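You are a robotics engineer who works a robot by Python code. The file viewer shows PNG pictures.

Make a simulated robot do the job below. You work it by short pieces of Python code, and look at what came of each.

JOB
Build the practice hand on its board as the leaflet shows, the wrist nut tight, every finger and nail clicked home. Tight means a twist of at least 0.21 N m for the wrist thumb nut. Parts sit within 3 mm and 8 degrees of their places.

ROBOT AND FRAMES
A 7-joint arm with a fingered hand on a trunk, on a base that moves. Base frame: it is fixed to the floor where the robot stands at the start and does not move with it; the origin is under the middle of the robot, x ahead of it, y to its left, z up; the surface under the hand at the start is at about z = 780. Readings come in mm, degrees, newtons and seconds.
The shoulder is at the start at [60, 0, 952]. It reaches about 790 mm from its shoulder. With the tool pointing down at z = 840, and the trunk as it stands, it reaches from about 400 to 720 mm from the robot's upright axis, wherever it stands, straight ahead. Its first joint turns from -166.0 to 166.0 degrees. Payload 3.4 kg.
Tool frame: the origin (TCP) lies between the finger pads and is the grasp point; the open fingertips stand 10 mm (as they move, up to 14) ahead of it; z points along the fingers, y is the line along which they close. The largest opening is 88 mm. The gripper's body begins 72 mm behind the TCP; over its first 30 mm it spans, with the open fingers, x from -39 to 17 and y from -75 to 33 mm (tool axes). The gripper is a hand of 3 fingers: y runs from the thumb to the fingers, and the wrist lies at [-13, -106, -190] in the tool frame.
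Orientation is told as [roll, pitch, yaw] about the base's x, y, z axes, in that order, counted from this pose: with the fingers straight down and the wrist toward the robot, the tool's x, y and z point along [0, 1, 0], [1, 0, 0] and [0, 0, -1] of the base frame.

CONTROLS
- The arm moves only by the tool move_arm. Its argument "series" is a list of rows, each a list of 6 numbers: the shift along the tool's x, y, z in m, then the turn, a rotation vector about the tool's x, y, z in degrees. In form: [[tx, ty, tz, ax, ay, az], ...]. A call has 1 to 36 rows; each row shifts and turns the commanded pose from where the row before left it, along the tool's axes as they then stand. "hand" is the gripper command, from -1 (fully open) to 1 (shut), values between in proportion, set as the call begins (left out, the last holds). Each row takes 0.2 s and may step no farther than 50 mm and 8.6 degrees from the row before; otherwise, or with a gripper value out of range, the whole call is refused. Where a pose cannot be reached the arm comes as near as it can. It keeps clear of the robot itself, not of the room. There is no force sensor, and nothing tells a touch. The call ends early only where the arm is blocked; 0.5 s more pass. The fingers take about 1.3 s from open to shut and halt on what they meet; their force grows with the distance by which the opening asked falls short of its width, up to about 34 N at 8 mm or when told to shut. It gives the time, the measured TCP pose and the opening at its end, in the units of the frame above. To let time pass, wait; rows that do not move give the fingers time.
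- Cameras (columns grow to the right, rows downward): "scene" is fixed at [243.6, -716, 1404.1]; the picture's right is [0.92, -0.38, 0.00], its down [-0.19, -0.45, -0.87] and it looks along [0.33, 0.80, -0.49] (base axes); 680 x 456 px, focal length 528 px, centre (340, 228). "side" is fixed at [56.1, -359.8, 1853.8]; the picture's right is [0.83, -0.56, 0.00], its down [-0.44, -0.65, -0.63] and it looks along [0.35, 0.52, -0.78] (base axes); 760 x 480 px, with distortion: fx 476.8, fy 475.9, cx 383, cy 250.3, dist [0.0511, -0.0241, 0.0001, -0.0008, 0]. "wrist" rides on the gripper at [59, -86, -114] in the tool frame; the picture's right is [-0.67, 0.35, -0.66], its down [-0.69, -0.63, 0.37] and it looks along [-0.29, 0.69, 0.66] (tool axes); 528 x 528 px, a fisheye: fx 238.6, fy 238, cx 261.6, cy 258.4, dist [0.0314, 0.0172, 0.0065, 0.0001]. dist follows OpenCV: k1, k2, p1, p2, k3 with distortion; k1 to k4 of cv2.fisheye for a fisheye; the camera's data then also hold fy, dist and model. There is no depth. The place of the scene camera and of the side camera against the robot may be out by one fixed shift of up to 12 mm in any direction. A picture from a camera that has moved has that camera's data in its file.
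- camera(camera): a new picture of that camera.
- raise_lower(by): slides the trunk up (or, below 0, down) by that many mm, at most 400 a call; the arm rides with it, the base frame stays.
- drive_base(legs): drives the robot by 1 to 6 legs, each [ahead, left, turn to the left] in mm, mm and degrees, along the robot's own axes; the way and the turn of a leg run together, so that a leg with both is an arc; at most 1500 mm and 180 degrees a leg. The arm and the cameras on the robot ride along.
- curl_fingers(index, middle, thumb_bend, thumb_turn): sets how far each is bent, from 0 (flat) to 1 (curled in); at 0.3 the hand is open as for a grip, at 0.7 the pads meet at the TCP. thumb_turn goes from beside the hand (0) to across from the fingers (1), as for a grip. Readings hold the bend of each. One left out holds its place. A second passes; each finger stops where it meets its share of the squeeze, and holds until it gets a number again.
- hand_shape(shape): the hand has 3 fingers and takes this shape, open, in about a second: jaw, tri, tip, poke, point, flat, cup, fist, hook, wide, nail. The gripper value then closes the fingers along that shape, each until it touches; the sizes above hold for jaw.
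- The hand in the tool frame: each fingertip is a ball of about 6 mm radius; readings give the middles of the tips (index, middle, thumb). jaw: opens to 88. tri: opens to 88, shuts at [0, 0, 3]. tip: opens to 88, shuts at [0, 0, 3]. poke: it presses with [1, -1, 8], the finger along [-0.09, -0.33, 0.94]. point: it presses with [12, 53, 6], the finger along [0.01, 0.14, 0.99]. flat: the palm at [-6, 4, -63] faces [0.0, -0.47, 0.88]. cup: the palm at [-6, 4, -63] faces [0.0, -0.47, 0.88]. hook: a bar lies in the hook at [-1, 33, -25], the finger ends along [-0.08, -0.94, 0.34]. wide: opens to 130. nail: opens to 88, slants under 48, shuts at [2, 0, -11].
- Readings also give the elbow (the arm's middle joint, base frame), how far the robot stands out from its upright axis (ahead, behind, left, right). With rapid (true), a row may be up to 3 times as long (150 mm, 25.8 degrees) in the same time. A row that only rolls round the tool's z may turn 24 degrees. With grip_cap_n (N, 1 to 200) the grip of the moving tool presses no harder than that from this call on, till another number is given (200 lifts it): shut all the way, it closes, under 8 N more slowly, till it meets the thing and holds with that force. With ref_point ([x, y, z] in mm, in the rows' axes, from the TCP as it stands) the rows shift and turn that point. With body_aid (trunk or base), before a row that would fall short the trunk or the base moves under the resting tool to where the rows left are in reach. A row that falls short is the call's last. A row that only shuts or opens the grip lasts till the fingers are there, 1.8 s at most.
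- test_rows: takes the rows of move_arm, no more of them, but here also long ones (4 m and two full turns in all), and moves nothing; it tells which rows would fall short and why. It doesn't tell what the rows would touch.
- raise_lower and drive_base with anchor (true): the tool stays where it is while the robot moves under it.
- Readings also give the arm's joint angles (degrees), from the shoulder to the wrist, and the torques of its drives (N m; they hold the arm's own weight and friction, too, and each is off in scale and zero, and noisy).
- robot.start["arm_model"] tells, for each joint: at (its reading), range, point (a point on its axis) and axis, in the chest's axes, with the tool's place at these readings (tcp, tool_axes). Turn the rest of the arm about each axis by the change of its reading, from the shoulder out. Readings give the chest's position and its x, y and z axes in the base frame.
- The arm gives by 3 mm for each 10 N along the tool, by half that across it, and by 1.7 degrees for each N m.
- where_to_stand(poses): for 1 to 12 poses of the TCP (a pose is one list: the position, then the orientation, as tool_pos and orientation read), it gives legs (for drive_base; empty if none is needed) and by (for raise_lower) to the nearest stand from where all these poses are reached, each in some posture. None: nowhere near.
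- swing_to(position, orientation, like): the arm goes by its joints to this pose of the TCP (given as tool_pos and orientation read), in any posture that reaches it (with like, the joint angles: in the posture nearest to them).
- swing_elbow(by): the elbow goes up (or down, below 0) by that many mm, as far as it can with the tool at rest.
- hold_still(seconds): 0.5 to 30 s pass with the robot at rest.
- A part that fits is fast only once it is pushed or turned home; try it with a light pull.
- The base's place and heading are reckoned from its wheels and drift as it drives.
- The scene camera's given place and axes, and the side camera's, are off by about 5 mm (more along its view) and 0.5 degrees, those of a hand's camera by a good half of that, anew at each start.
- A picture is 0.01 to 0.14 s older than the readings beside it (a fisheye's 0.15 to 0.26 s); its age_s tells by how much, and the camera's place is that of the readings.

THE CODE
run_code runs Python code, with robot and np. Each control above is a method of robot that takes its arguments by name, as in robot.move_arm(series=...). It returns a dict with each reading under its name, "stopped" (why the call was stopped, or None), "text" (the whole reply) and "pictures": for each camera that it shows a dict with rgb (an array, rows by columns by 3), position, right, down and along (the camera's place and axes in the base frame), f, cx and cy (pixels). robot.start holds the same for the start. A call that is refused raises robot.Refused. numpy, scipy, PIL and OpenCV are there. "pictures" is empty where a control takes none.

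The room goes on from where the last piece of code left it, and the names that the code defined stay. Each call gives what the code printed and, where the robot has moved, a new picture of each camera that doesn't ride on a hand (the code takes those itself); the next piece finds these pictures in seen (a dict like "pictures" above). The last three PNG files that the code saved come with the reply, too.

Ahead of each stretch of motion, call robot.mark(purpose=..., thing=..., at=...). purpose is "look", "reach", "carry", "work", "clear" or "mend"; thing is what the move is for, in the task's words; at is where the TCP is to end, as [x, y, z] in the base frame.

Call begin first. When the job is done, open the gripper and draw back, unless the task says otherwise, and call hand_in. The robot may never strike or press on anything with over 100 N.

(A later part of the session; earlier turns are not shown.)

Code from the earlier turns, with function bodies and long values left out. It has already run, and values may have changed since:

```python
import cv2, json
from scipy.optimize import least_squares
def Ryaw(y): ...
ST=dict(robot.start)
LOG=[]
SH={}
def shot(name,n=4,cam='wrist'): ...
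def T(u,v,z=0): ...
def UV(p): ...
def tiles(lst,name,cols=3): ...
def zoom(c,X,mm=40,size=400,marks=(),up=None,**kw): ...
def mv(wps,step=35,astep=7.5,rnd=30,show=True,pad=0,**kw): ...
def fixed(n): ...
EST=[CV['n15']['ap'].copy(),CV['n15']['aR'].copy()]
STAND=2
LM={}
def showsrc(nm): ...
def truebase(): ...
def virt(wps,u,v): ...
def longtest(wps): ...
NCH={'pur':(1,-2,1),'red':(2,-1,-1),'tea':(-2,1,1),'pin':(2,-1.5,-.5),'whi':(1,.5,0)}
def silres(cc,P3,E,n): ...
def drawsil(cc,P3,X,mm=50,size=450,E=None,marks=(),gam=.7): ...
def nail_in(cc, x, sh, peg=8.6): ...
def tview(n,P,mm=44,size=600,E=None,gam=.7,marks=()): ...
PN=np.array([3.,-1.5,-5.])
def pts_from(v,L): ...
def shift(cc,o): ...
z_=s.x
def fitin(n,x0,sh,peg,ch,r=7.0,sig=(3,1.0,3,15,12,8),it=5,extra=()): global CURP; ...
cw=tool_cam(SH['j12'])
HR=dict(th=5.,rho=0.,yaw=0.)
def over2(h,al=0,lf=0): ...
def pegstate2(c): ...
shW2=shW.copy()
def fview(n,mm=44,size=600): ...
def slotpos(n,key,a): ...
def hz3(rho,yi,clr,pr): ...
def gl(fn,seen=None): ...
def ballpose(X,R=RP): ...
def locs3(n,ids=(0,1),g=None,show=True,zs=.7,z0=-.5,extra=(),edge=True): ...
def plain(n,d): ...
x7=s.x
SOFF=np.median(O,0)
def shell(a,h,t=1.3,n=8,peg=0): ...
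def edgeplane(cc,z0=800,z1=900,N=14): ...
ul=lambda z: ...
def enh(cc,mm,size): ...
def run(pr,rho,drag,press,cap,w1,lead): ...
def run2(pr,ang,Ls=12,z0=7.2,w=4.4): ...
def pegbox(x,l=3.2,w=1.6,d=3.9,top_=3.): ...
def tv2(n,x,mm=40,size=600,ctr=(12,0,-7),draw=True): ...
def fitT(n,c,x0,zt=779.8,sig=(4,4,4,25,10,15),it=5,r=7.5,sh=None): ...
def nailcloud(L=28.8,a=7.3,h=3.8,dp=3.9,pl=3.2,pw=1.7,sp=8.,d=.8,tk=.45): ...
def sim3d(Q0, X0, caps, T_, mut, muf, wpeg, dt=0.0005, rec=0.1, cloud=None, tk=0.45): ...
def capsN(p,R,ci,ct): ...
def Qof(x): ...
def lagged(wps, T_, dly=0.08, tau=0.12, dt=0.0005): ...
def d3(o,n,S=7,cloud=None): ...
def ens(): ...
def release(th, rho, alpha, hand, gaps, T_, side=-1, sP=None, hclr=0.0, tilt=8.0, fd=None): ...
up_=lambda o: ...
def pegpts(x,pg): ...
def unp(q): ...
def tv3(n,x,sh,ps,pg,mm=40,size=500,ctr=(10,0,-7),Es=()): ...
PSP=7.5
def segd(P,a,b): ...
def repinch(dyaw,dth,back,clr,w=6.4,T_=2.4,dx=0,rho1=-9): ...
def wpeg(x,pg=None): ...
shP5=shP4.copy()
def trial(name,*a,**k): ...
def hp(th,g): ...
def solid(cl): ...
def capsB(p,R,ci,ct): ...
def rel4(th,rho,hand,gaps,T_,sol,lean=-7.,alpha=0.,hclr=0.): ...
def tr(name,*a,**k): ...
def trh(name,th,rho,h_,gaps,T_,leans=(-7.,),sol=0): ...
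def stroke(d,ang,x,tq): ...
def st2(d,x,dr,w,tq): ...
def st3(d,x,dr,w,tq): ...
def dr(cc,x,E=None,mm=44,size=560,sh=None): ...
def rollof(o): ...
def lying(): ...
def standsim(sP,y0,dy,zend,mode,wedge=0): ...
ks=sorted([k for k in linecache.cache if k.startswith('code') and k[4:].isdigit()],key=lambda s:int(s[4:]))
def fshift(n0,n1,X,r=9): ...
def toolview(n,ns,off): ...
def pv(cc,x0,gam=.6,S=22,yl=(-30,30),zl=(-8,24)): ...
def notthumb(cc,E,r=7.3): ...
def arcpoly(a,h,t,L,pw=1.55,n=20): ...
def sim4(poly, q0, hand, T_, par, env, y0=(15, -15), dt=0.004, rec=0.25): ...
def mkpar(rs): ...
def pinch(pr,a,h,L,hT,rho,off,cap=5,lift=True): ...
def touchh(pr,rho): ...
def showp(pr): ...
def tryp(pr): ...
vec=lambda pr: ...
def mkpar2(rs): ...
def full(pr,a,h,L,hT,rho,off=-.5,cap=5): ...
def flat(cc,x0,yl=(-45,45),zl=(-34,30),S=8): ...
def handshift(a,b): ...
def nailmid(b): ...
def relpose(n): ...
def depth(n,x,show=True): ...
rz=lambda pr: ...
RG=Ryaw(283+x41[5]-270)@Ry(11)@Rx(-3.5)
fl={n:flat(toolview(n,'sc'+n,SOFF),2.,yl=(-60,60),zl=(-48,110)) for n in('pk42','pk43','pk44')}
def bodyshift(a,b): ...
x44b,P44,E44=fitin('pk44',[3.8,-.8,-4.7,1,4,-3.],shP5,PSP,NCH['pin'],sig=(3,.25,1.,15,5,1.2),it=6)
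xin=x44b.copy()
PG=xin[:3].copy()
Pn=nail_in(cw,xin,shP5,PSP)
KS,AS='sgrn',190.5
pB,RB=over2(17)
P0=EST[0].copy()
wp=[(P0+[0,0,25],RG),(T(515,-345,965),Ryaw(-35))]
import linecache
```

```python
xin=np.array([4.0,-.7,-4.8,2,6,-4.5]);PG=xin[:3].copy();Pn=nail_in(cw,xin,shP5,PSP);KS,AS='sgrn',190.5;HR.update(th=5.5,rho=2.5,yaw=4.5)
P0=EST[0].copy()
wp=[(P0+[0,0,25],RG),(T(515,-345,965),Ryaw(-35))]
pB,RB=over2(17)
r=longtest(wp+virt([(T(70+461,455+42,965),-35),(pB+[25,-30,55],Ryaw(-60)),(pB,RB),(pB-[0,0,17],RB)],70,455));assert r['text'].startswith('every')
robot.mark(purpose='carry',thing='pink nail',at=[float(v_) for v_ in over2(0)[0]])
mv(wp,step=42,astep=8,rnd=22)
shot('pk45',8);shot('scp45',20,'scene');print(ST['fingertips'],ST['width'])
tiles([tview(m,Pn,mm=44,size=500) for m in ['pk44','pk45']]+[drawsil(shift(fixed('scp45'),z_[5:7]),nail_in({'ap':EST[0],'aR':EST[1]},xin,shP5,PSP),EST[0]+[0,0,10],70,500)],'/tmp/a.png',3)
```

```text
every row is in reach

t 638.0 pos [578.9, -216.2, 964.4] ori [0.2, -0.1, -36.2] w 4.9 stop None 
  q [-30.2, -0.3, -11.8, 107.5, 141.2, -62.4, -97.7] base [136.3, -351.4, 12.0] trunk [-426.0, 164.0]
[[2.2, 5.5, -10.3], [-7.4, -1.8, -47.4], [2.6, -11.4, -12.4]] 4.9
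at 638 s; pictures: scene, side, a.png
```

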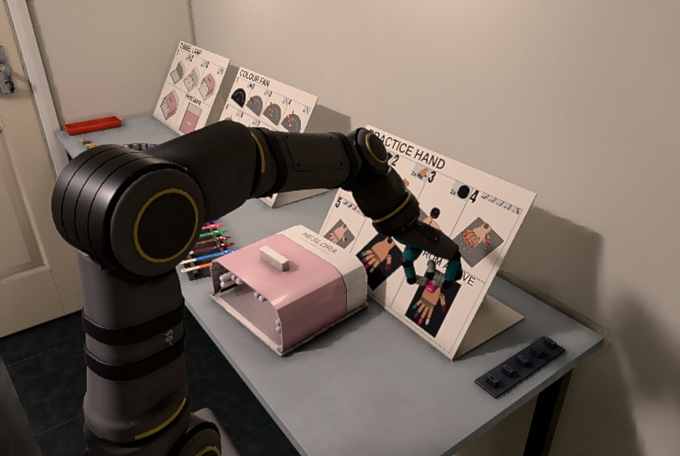

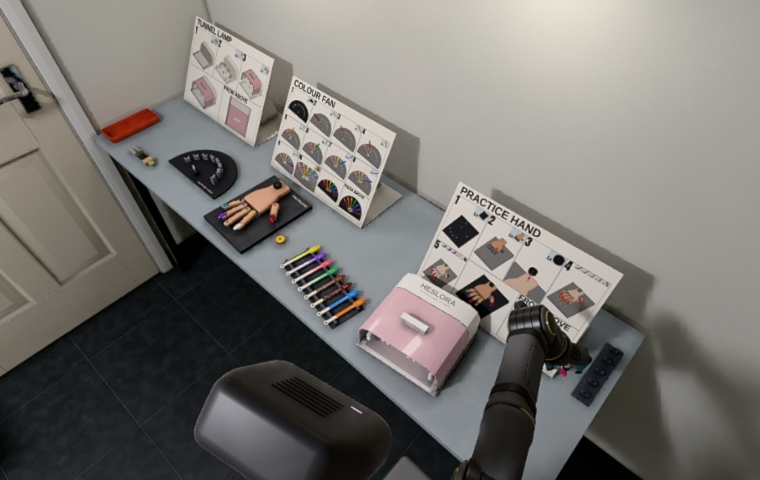

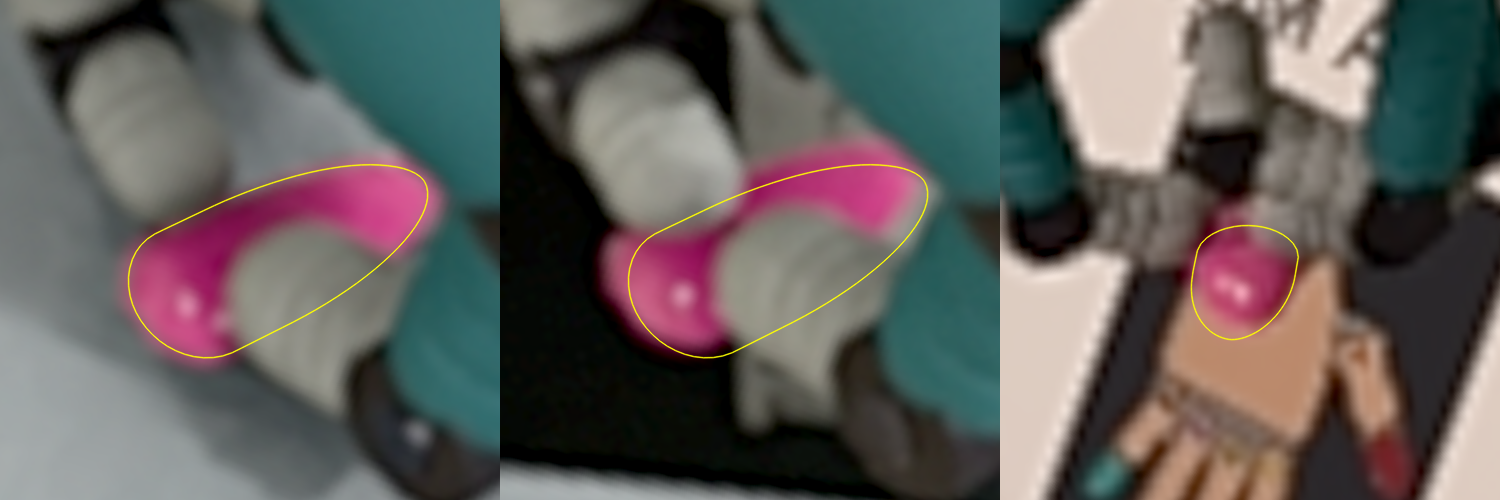

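```python
shot('pk46',24);shot('scp46',30,'scene');shot('sdp46',30,'side');print(ST['fingertips'],ST['width'])
for n in('w3','w4','w5','w6','w7','w8','k1','k2','h8','pk44','pk45','pk46'):
    if n in SH: print(n,np.round(SH[n]['tips'][[0,2]],1).tolist())
x46,P46,E46=fitin('pk46',xin,shP5,PSP,NCH['pin'])
a_=tview('pk46',P46,mm=44,size=750,E=E46);b_=tview('w7',nail_in(cw,x7,shW2,7.9),mm=44,size=750)
tiles([a_,b_],'/tmp/a.png',2)
hp={'ap':EST[0],'aR':EST[1]}
tiles([drawsil(shift(fixed('scp46'),z_[5:7]),nail_in(hp,x46,shP5,PSP),EST[0]+[0,0,8],60,750),drawsil(shift(fixed('sdp46'),[.42,-.18]),nail_in(hp,x46,shP5,PSP),EST[0]+[0,0,8],60,750)],'/tmp/b.png',2)
```

```text
[[2.2, 5.5, -10.3], [-7.4, -1.8, -47.4], [2.6, -11.4, -12.4]] 4.9
w3 [[3.2, 8.5, -11.4], [2.4, -13.1, -12.8]]
w4 [[2.5, 7.7, -10.3], [2.0, -11.3, -12.6]]
w5 [[3.2, 6.8, -9.5], [1.5, -9.9, -11.6]]
w6 [[3.2, 6.8, -9.5], [3.7, -9.6, -11.2]]
w7 [[3.2, 6.8, -9.5], [3.7, -9.6, -11.2]]
w8 [[3.2, 6.8, -9.5], [3.7, -9.6, -11.2]]
k1 [[3.1, 6.9, -10.3], [2.2, -11.9, -10.6]]
k2 [[2.8, 5.7, -9.8], [2.2, -11.9, -10.6]]
h8 [[2.6, 6.8, -11.5], [1.7, -10.3, -12.7]]
pk44 [[3.5, 9.3, -9.8], [1.5, -13.0, -10.7]]
pk45 [[2.2, 5.5, -10.3], [2.6, -11.4, -12.4]]
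pk46 [[2.2, 5.5, -10.3], [2.6, -11.4, -12.4]]
pk46 in hand [ 6.06 -1.48 -8.14 -0.64  8.61 -3.9 ] sd [0.59 1.04 1.25 2.11 1.8  1.86] rms 0.4485002986351132
at 638 s; pictures: a.png, b.png
```

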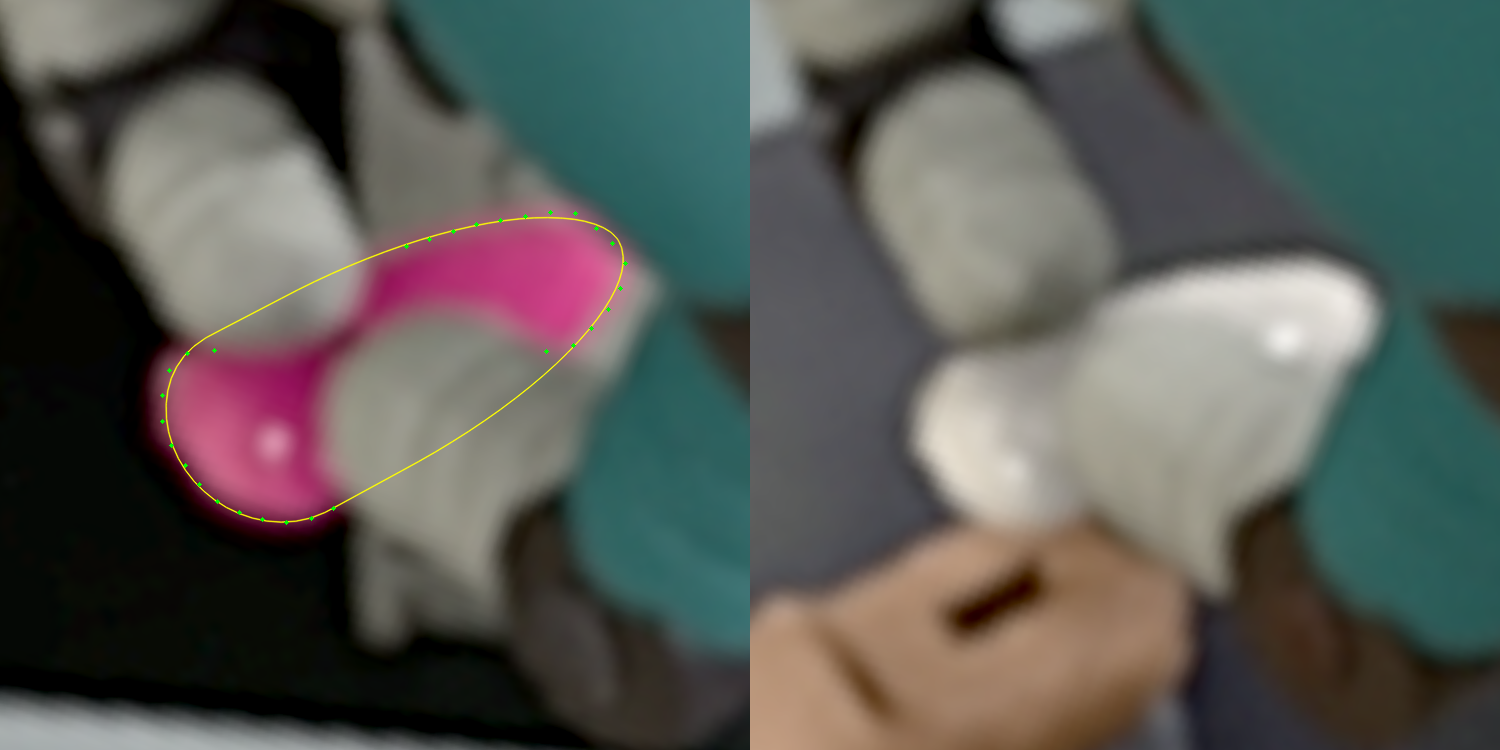

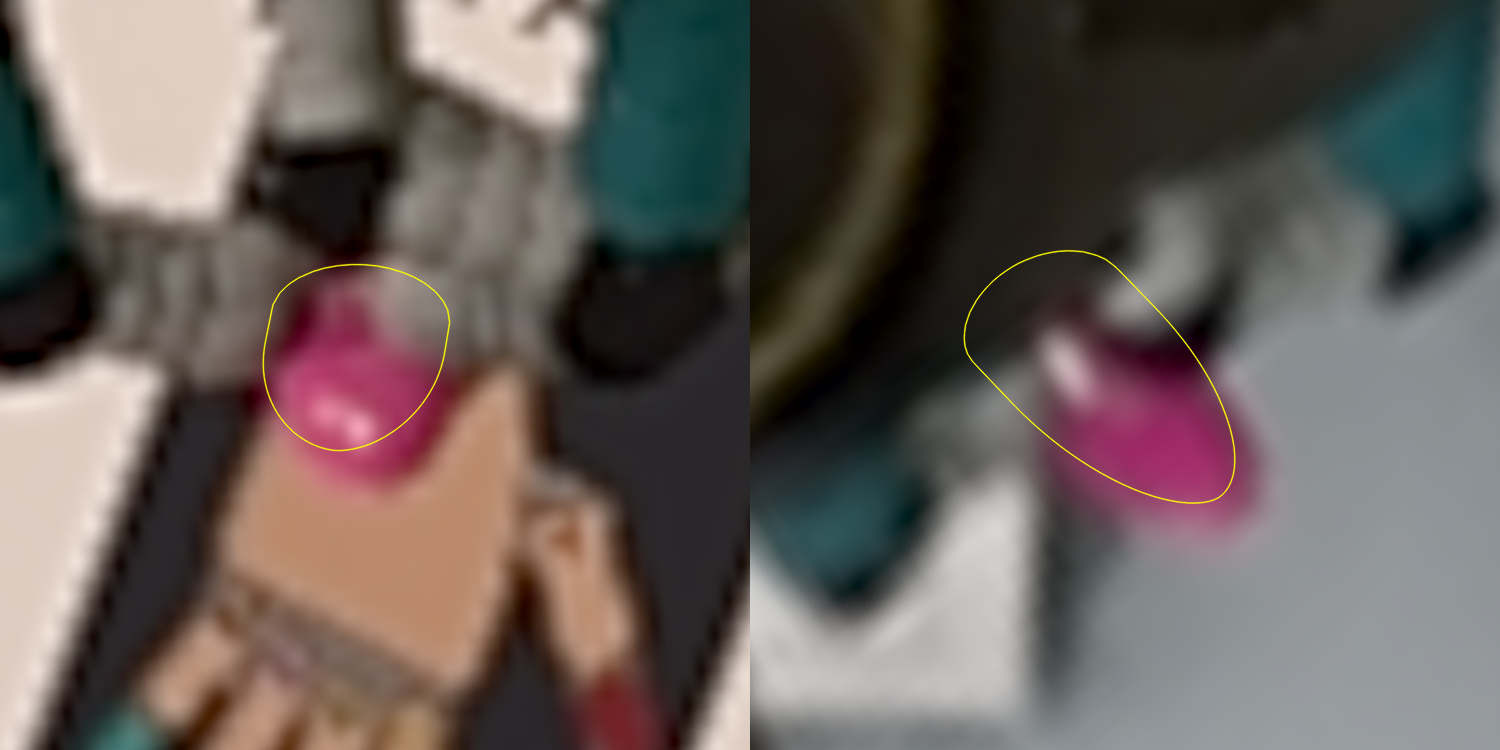

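```python
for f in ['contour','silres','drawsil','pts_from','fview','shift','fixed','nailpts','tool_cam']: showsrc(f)
print(shP5,PSP,shW2,NCH['pin'])
cs=shift(fixed('scp46'),z_[5:7]);cd=shift(fixed('sdp46'),[.42,-.18])
vS=zoom(cs,EST[0]+[0,0,5],44,800,gam=.8);vD=zoom(cd,EST[0]+[0,0,5],50,800,gam=.8);vW=fview('pk46',44,800)
tiles([vS['im'],vD['im']],'/tmp/a.png',2);tiles([vW['im']],'/tmp/b.png',1)
```

```text
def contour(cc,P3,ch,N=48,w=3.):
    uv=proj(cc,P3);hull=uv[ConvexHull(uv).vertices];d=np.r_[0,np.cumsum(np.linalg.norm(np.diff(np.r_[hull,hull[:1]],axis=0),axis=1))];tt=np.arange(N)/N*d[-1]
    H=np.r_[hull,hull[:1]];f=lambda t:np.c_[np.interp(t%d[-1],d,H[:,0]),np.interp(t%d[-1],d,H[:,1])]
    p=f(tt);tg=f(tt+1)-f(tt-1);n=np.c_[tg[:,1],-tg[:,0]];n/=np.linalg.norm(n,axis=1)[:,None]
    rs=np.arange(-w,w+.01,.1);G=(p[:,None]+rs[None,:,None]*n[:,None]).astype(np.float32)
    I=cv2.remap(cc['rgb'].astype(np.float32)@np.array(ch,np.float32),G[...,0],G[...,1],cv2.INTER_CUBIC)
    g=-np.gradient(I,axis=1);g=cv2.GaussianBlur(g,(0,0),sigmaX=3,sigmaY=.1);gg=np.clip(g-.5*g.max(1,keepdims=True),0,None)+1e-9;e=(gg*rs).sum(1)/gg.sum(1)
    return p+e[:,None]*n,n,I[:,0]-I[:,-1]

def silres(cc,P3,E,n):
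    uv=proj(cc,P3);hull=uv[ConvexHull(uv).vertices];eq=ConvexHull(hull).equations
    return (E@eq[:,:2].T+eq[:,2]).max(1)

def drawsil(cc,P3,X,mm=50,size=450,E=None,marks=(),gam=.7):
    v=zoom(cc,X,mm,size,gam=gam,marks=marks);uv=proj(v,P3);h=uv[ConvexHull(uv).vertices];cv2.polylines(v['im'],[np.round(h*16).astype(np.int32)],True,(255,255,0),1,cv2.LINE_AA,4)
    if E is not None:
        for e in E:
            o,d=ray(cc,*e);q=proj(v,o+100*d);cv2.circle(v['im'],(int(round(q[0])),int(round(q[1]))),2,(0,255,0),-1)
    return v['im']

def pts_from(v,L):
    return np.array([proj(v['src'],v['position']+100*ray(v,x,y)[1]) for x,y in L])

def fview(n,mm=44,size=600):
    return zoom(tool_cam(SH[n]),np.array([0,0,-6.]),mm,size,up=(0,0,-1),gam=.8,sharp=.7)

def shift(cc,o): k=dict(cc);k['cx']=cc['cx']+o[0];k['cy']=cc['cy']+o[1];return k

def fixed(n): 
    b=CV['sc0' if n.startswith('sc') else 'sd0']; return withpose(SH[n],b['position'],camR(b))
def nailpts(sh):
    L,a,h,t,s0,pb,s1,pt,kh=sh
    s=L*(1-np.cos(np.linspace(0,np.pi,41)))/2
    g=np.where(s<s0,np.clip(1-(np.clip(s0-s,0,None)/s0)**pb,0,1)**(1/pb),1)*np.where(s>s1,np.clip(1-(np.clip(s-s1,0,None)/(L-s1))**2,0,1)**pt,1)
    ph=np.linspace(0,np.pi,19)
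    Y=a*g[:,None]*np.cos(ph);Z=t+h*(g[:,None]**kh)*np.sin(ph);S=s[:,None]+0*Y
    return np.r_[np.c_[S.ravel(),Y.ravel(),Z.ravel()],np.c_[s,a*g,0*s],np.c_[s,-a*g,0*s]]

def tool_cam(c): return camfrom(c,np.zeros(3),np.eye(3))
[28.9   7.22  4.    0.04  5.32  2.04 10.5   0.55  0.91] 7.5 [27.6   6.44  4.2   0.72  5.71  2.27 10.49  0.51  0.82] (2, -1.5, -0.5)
at 638 s; pictures: a.png, b.png
```

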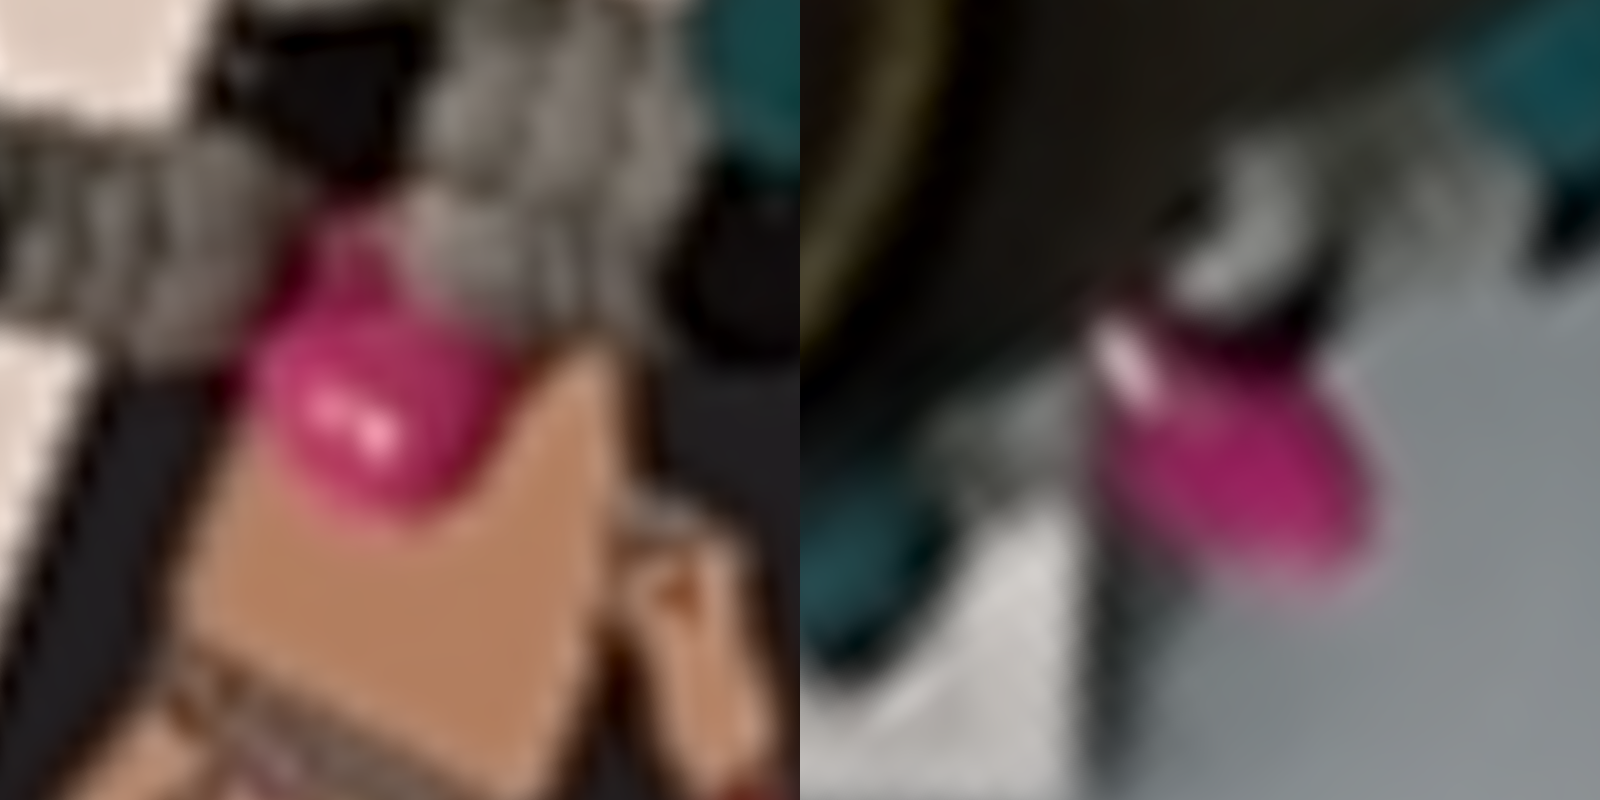

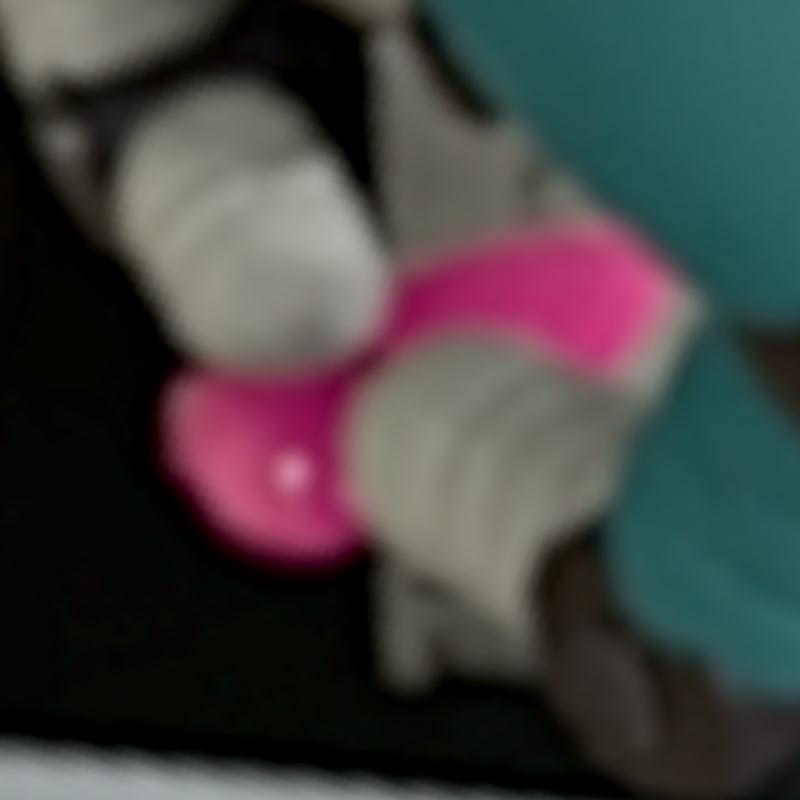

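```python
ES=pts_from(vS,[(243,350),(253,410),(288,480),(338,530),(390,540),(440,510),(485,450),(510,385)])
ED=pts_from(vD,[(288,400),(305,480),(350,535),(420,580),(490,603),(550,590),(583,545),(586,490),(565,420),(535,365)])
EW=pts_from(vW,[(168,385),(161,420),(173,470),(207,523),(252,555),(300,567),(345,558),(420,270),(480,247),(540,230),(595,222)])
hp={'ap':np.array(EST[0])-[0,0,.6],'aR':EST[1]}
for yy in(-2.,-1.):
  x0=np.array([4.5,yy,-6,0,4,-2,0,0,0,0,0.])
  def f_(z):
    Pw=nail_in(hp,z[:6],shP5,PSP)
    return np.r_[(silres(cw,nail_in(cw,z[:6],shP5,PSP),EW,None)-z[10])/.3,silres(shift(cs,z[6:8]),Pw,ES,None)/.25,silres(shift(cd,z[8:10]),Pw,ED,None)/.25,(z-x0)/[2,.6,.8,8,8,6,2,2,2,2,.3]]
  s=least_squares(f_,x0,loss='soft_l1');print(np.round(s.x,2),np.round(np.sqrt(np.diag(np.linalg.inv(s.jac.T@s.jac))),2),s.cost)
zz=s.x;Pw=nail_in(hp,zz[:6],shP5,PSP)
tiles([tview('pk46',nail_in(cw,zz[:6],shP5,PSP),mm=44,size=520,E=EW),drawsil(shift(cs,zz[6:8]),Pw,Pw.mean(0),44,520,E=ES),drawsil(shift(cd,zz[8:10]),Pw,Pw.mean(0),50,520,E=ED)],'/tmp/a.png',3)
```

```text
[ 6.21 -1.01 -7.69  5.54  3.95 -0.23 -0.14  1.19  0.19  1.94  0.42] [0.64 1.03 1.29 4.43 1.92 1.96 0.67 1.12 0.46 0.65 0.47] 27.264292673044544
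[ 5.93 -0.51 -7.07  5.59  4.08 -0.37 -0.43  0.69 -0.    1.71  0.48] [0.49 0.67 0.85 4.5  1.91 1.96 0.47 0.82 0.34 0.53 0.49] 25.99570803880521
at 638 s; pictures: a.png
```

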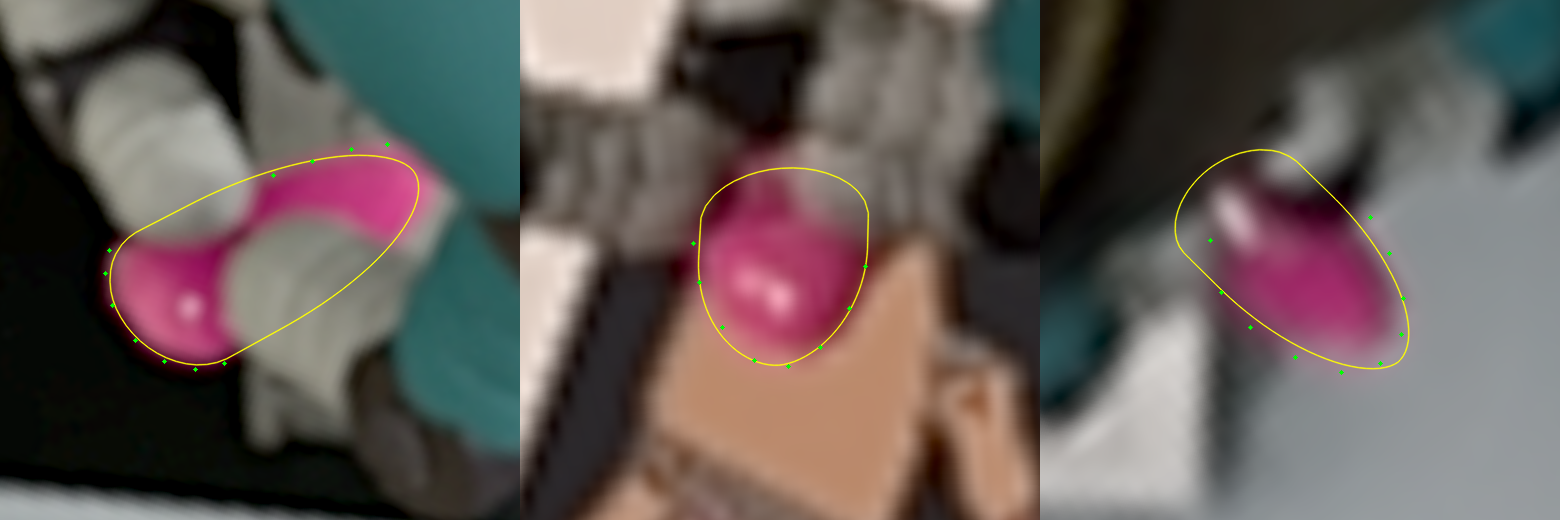

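```python
print([k for k in SH if k.startswith('sc')][-40:])
Xc=EST[0]+[0,0,8]
tiles([zoom(shift(fixed(n),z_[5:7]),Xc,90,780,gam=.6,sharp=.7)['im'] for n in('scw5','scp46')],'/tmp/a.png',2)
tiles([fview(n,52,520)['im'] for n in('pk44','pk45','pk46','w5','k1','h8')],'/tmp/b.png',3)
```

```text
['scpk4', 'scpk5', 'scpk6', 'scpk7', 'scpk8', 'scpk9', 'scpk10', 'scpk11', 'scpk13', 'scpk14', 'scpk15', 'scpk16', 'scpk17', 'scpk18', 'scpk19', 'scpk20', 'scpk21', 'scpk22', 'scpk23', 'scpk24', 'scpk25', 'scpk26', 'scpk27', 'scpk28', 'scpk29', 'scpk30', 'scpk31', 'scpk33', 'scpk34', 'scpk35', 'scpk36', 'scpk37', 'scpk38', 'scpk40', 'scpk41', 'scpk42', 'scpk43', 'scpk44', 'scp45', 'scp46']
at 638 s; pictures: a.png, b.png
```

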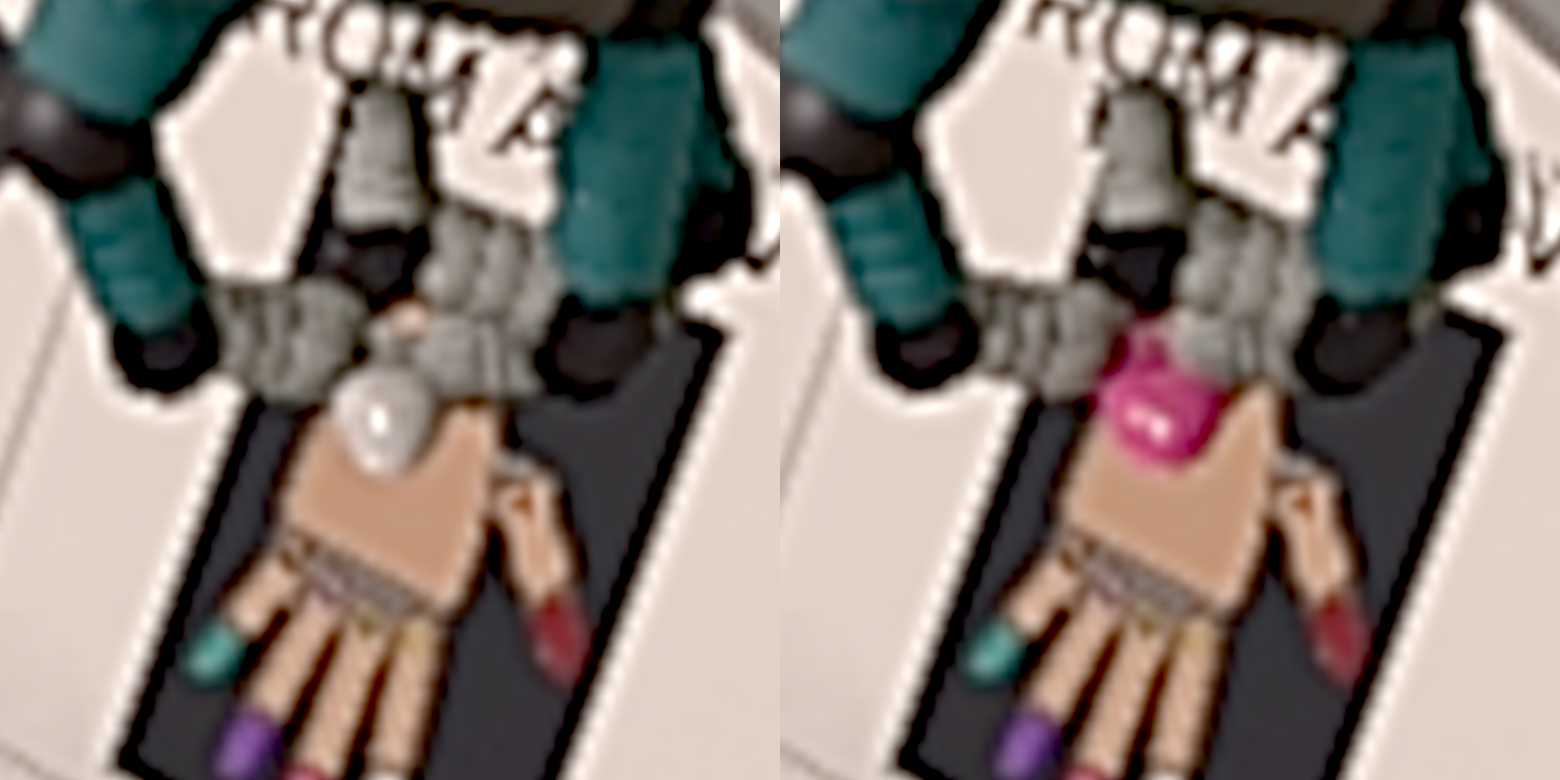

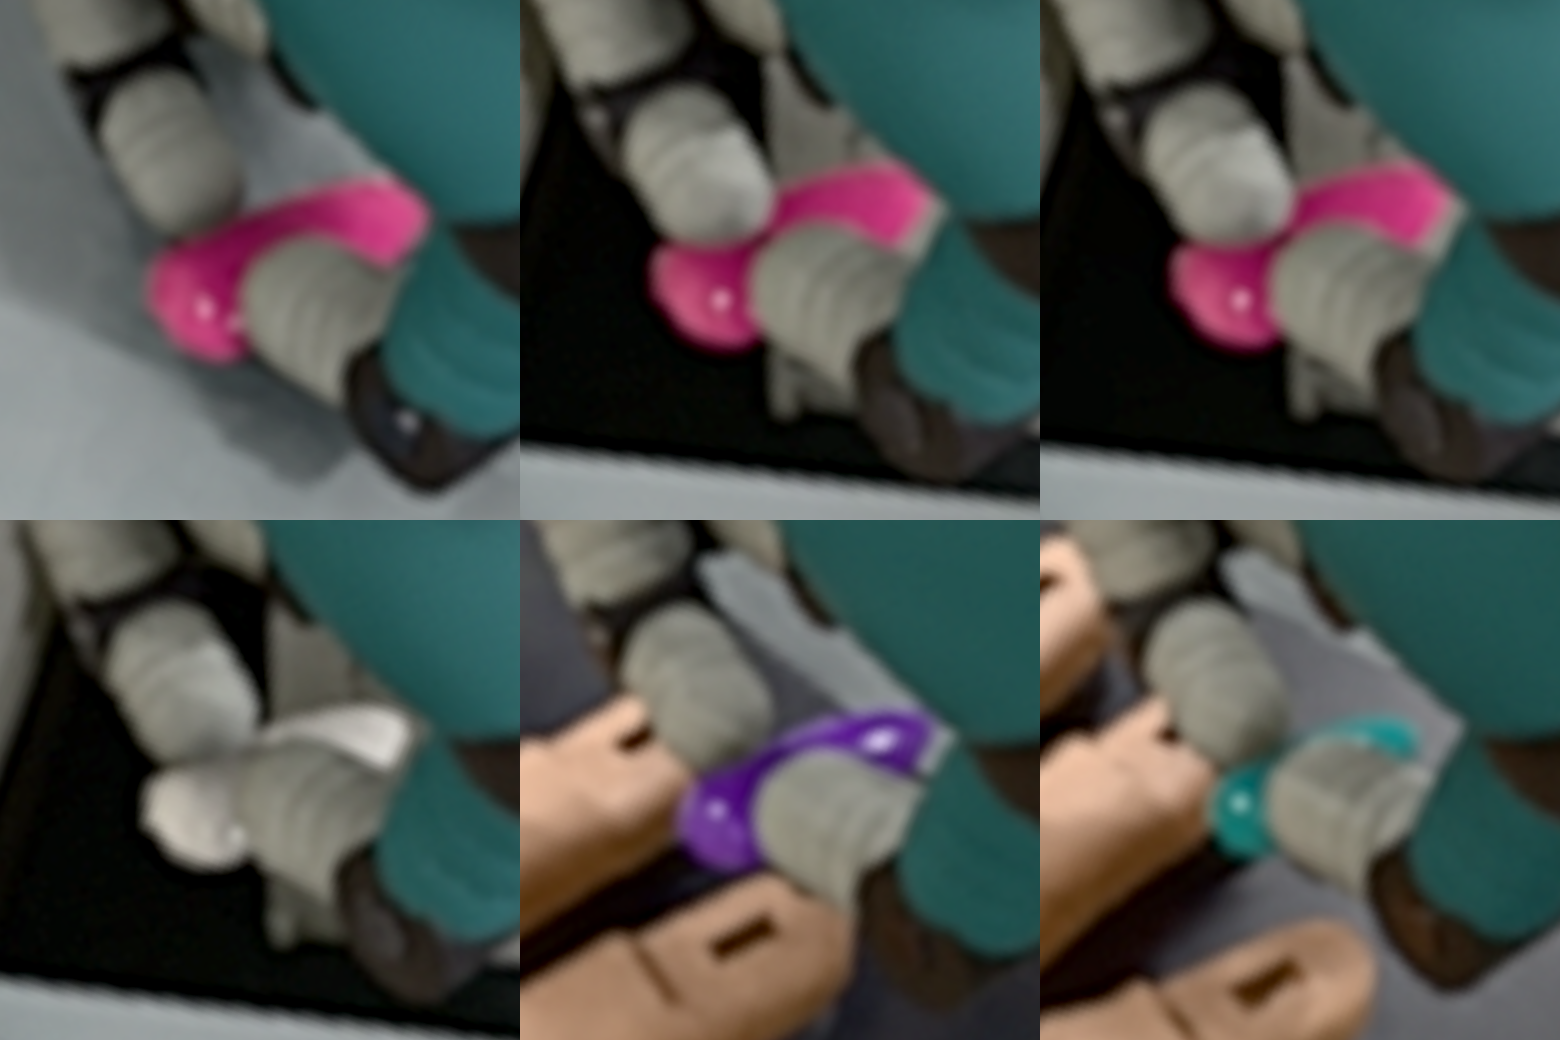

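```python
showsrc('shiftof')
VA,VB=[zoom(shift(fixed(n),z_[5:7]),Xc,90,780,gam=1,sharp=0) for n in('scw5','scp46')]
def tealch(im): im=im.astype(np.float32);return np.clip((im[...,1]+im[...,2])/2-im[...,0],0,None)
def reg(a,b,box):
    x0,y0,x1,y1=box;r_=cv2.matchTemplate(b[max(y0-40,0):y1+40,max(x0-40,0):x1+40],a[y0:y1,x0:x1],cv2.TM_CCOEFF_NORMED);j=np.unravel_index(r_.argmax(),r_.shape)
    return (j[1]+max(x0-40,0)-x0,j[0]+max(y0-40,0)-y0,round(float(r_.max()),3))
ta,tb=tealch(VA['im']),tealch(VB['im'])
print('thumb mid',reg(ta,tb,(45,160,230,360)),'index',reg(ta,tb,(530,45,735,330)),'thumb base',reg(ta,tb,(45,41,260,130)))
VA2,VB2=[zoom(shift(fixed(n),z_[5:7]),Xc+[0,0,60],200,780,gam=1,sharp=0) for n in('scw5','scp46')]
tiles([VA2['im'],VB2['im']],'/tmp/b.png',2)
ta,tb=tealch(VA2['im']),tealch(VB2['im']);print('whole',reg(ta,tb,(100,200,400,480)),200/780)
vA=zoom(shift(fixed('scw5'),z_[5:7]),Xc,40,800,gam=.8,sharp=.5);vB=zoom(shift(fixed('scp46'),z_[5:7]),Xc,40,800,gam=.8,sharp=.5)
tiles([vA['im'],vB['im']],'/tmp/a.png',2)
vw5=fview('w5',44,800);tiles([vw5['im'],vW['im']],'/tmp/c.png',2)
```

```text
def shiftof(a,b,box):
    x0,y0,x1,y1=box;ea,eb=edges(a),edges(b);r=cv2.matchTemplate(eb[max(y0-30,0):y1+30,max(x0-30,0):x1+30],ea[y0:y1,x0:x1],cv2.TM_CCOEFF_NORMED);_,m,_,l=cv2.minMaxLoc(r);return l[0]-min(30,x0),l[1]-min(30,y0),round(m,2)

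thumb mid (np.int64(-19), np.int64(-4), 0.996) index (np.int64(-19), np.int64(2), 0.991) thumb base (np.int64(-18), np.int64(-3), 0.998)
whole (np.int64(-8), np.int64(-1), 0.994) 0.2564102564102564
at 638 s; pictures: b.png, a.png, c.png
```

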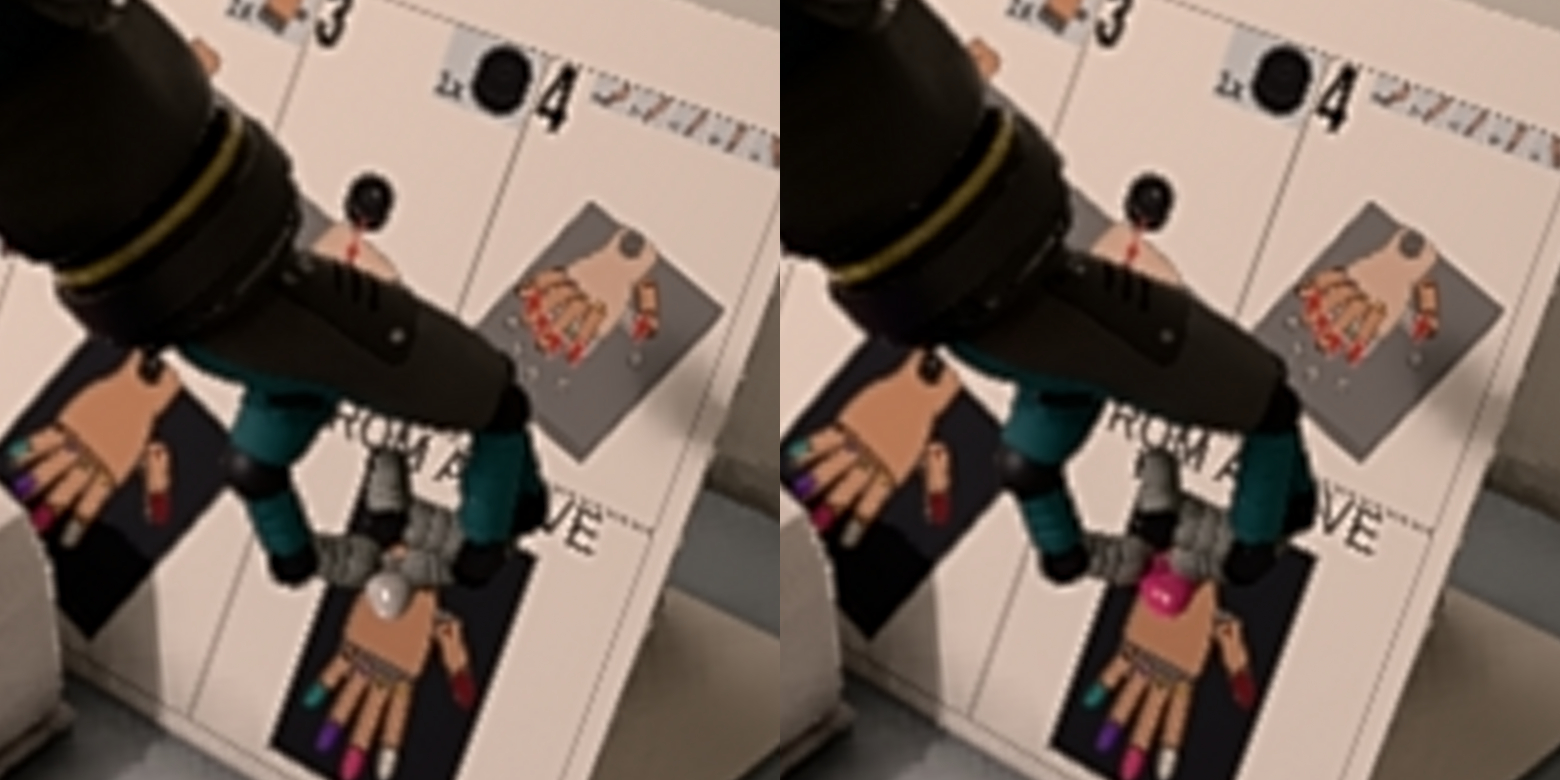

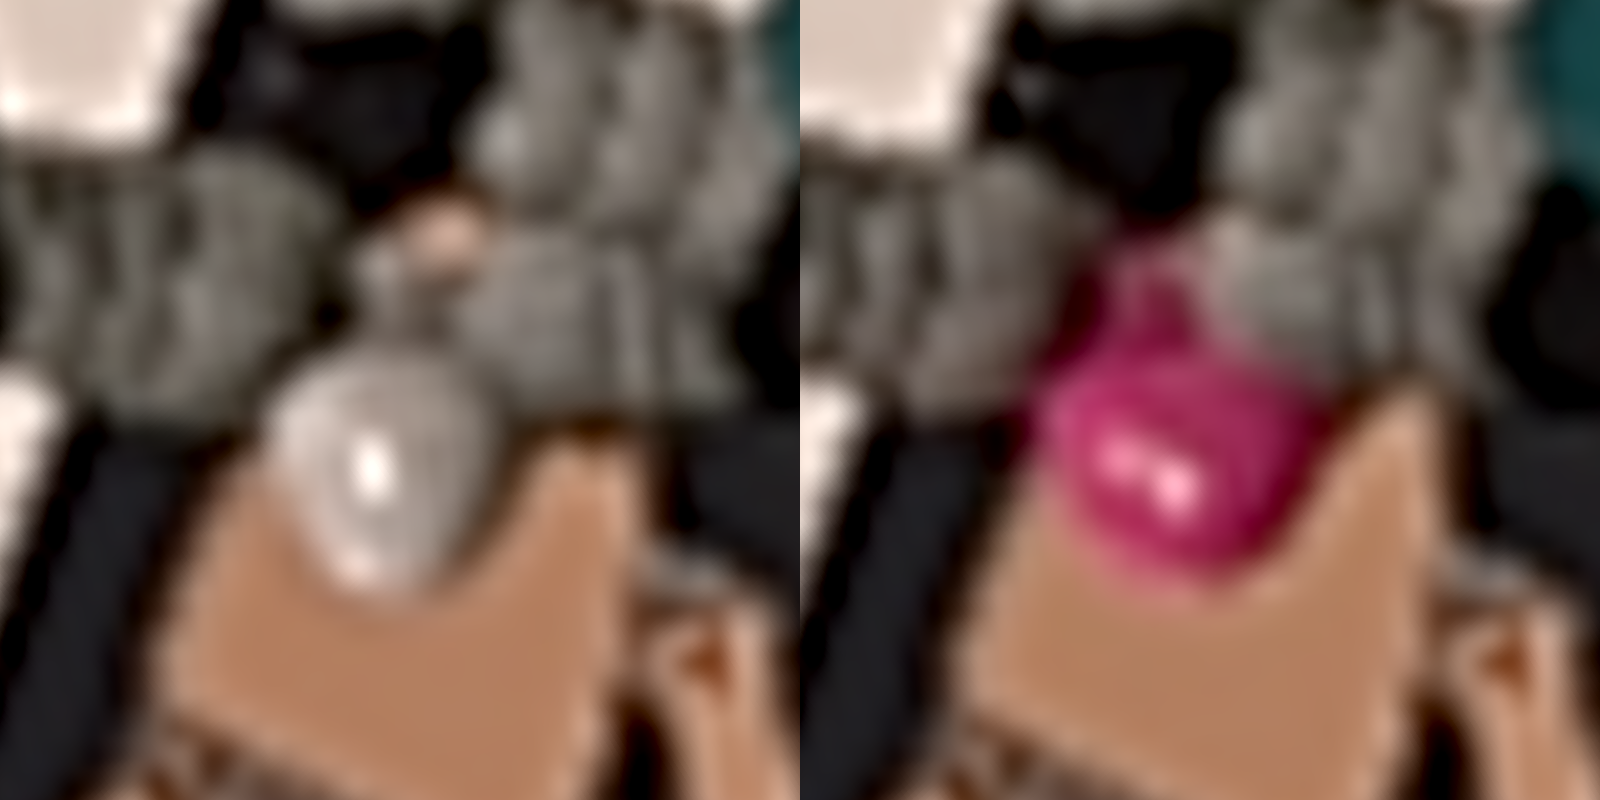

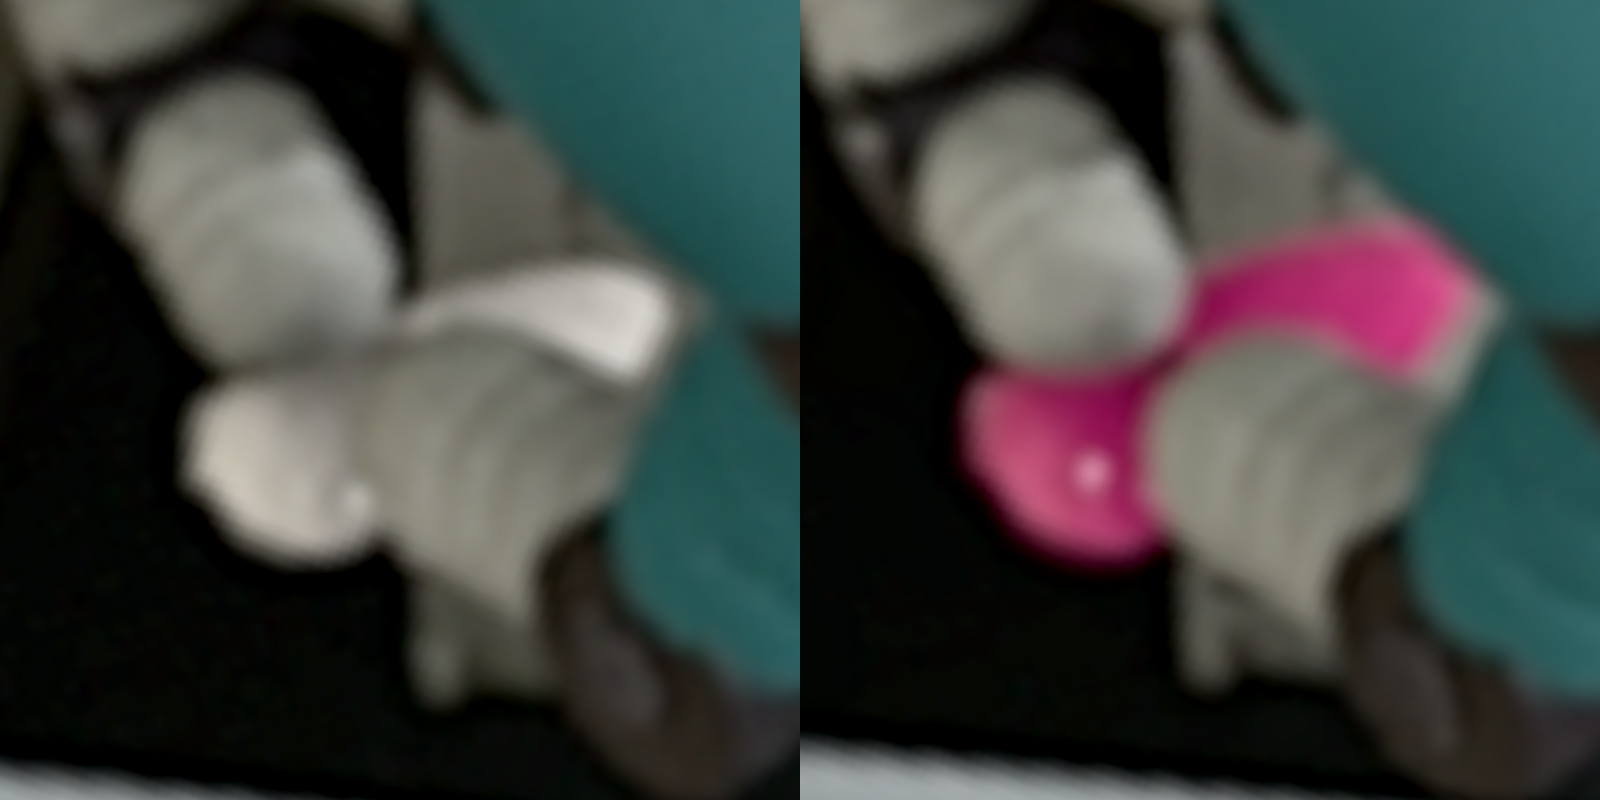

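```python
ESw=pts_from(vA,[(266,420),(280,485),(312,550),(350,595),(390,606),(435,588),(475,525),(503,455)])
ESp=pts_from(vB,[(236,415),(245,470),(280,540),(335,588),(390,600),(440,580),(490,520),(525,435)])
EWw=pts_from(vw5,[(200,392),(184,440),(186,480),(215,527),(260,560),(310,569),(355,558),(420,298),(480,273),(540,260),(600,258),(650,275),(674,305)])
EWp=pts_from(vW,[(172,378),(159,420),(170,470),(205,525),(252,556),(300,569),(345,560),(420,270),(480,247),(540,230),(595,222)])
hp={'ap':T(515,-345,964.4),'aR':Ryaw(-35)};csb=shift(fixed('scp46'),z_[5:7])
def jf(EW_,ES_,sh,pg,x0,sg,hp_):
    def f_(z):
        return np.r_[(silres(cw,nail_in(cw,z[:6],sh,pg),EW_,None)-z[8])/.3,(silres(shift(csb,z[6:8]),nail_in(hp_,z[:6],sh,pg),ES_,None)-z[9])/.2,(z-x0)/sg]
    s=least_squares(f_,x0,loss='soft_l1');print(np.round(s.x,2),np.round(np.sqrt(np.diag(np.linalg.inv(s.jac.T@s.jac))),2),round(s.cost,1));return s.x
zw=jf(EWw,ESw,shW2,7.9,np.array([4.5,-.3,-6,-5,3,0,0,0,.5,0]),np.array([3,.05,3,8,8,5,5,5,.4,.3]),hp)
hp2={'ap':hp['ap']-2.15*VA['right']-.1*VA['down'],'aR':hp['aR']}
zp=jf(EWp,ESp,shP5,PSP,np.array([4.5,0,-6,0,3,0,zw[6],zw[7],zw[8],zw[9]]),np.array([3,3,3,8,8,5,.15,.3,.3,.3]),hp2)
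Pa=nail_in(hp,zw[:6],shW2,7.9);Pb_=nail_in(hp2,zp[:6],shP5,PSP)
tiles([tview('w5',nail_in(cw,zw[:6],shW2,7.9),size=600,E=EWw),tview('pk46',nail_in(cw,zp[:6],shP5,PSP),size=600,E=EWp),
 drawsil(shift(shift(fixed('scw5'),z_[5:7]),zw[6:8]),Pa,Pa.mean(0),40,600,E=ESw),drawsil(shift(csb,zp[6:8]),Pb_,Pb_.mean(0),40,600,E=ESp)],'/tmp/a.png',2)
```

```text
[  3.37  -0.3   -4.05 -11.17   0.55  -2.01  -0.    -1.87   1.84  -0.34] [0.22 0.05 0.27 3.25 1.92 1.35 0.17 0.65 0.32 0.16] 8.1
[ 4.16  1.47 -4.23 -3.27  3.06 -0.93  0.03 -1.89  1.85 -0.02] [0.28 0.33 0.41 3.22 1.43 1.49 0.14 0.27 0.26 0.13] 9.5
at 638 s; pictures: a.png
```

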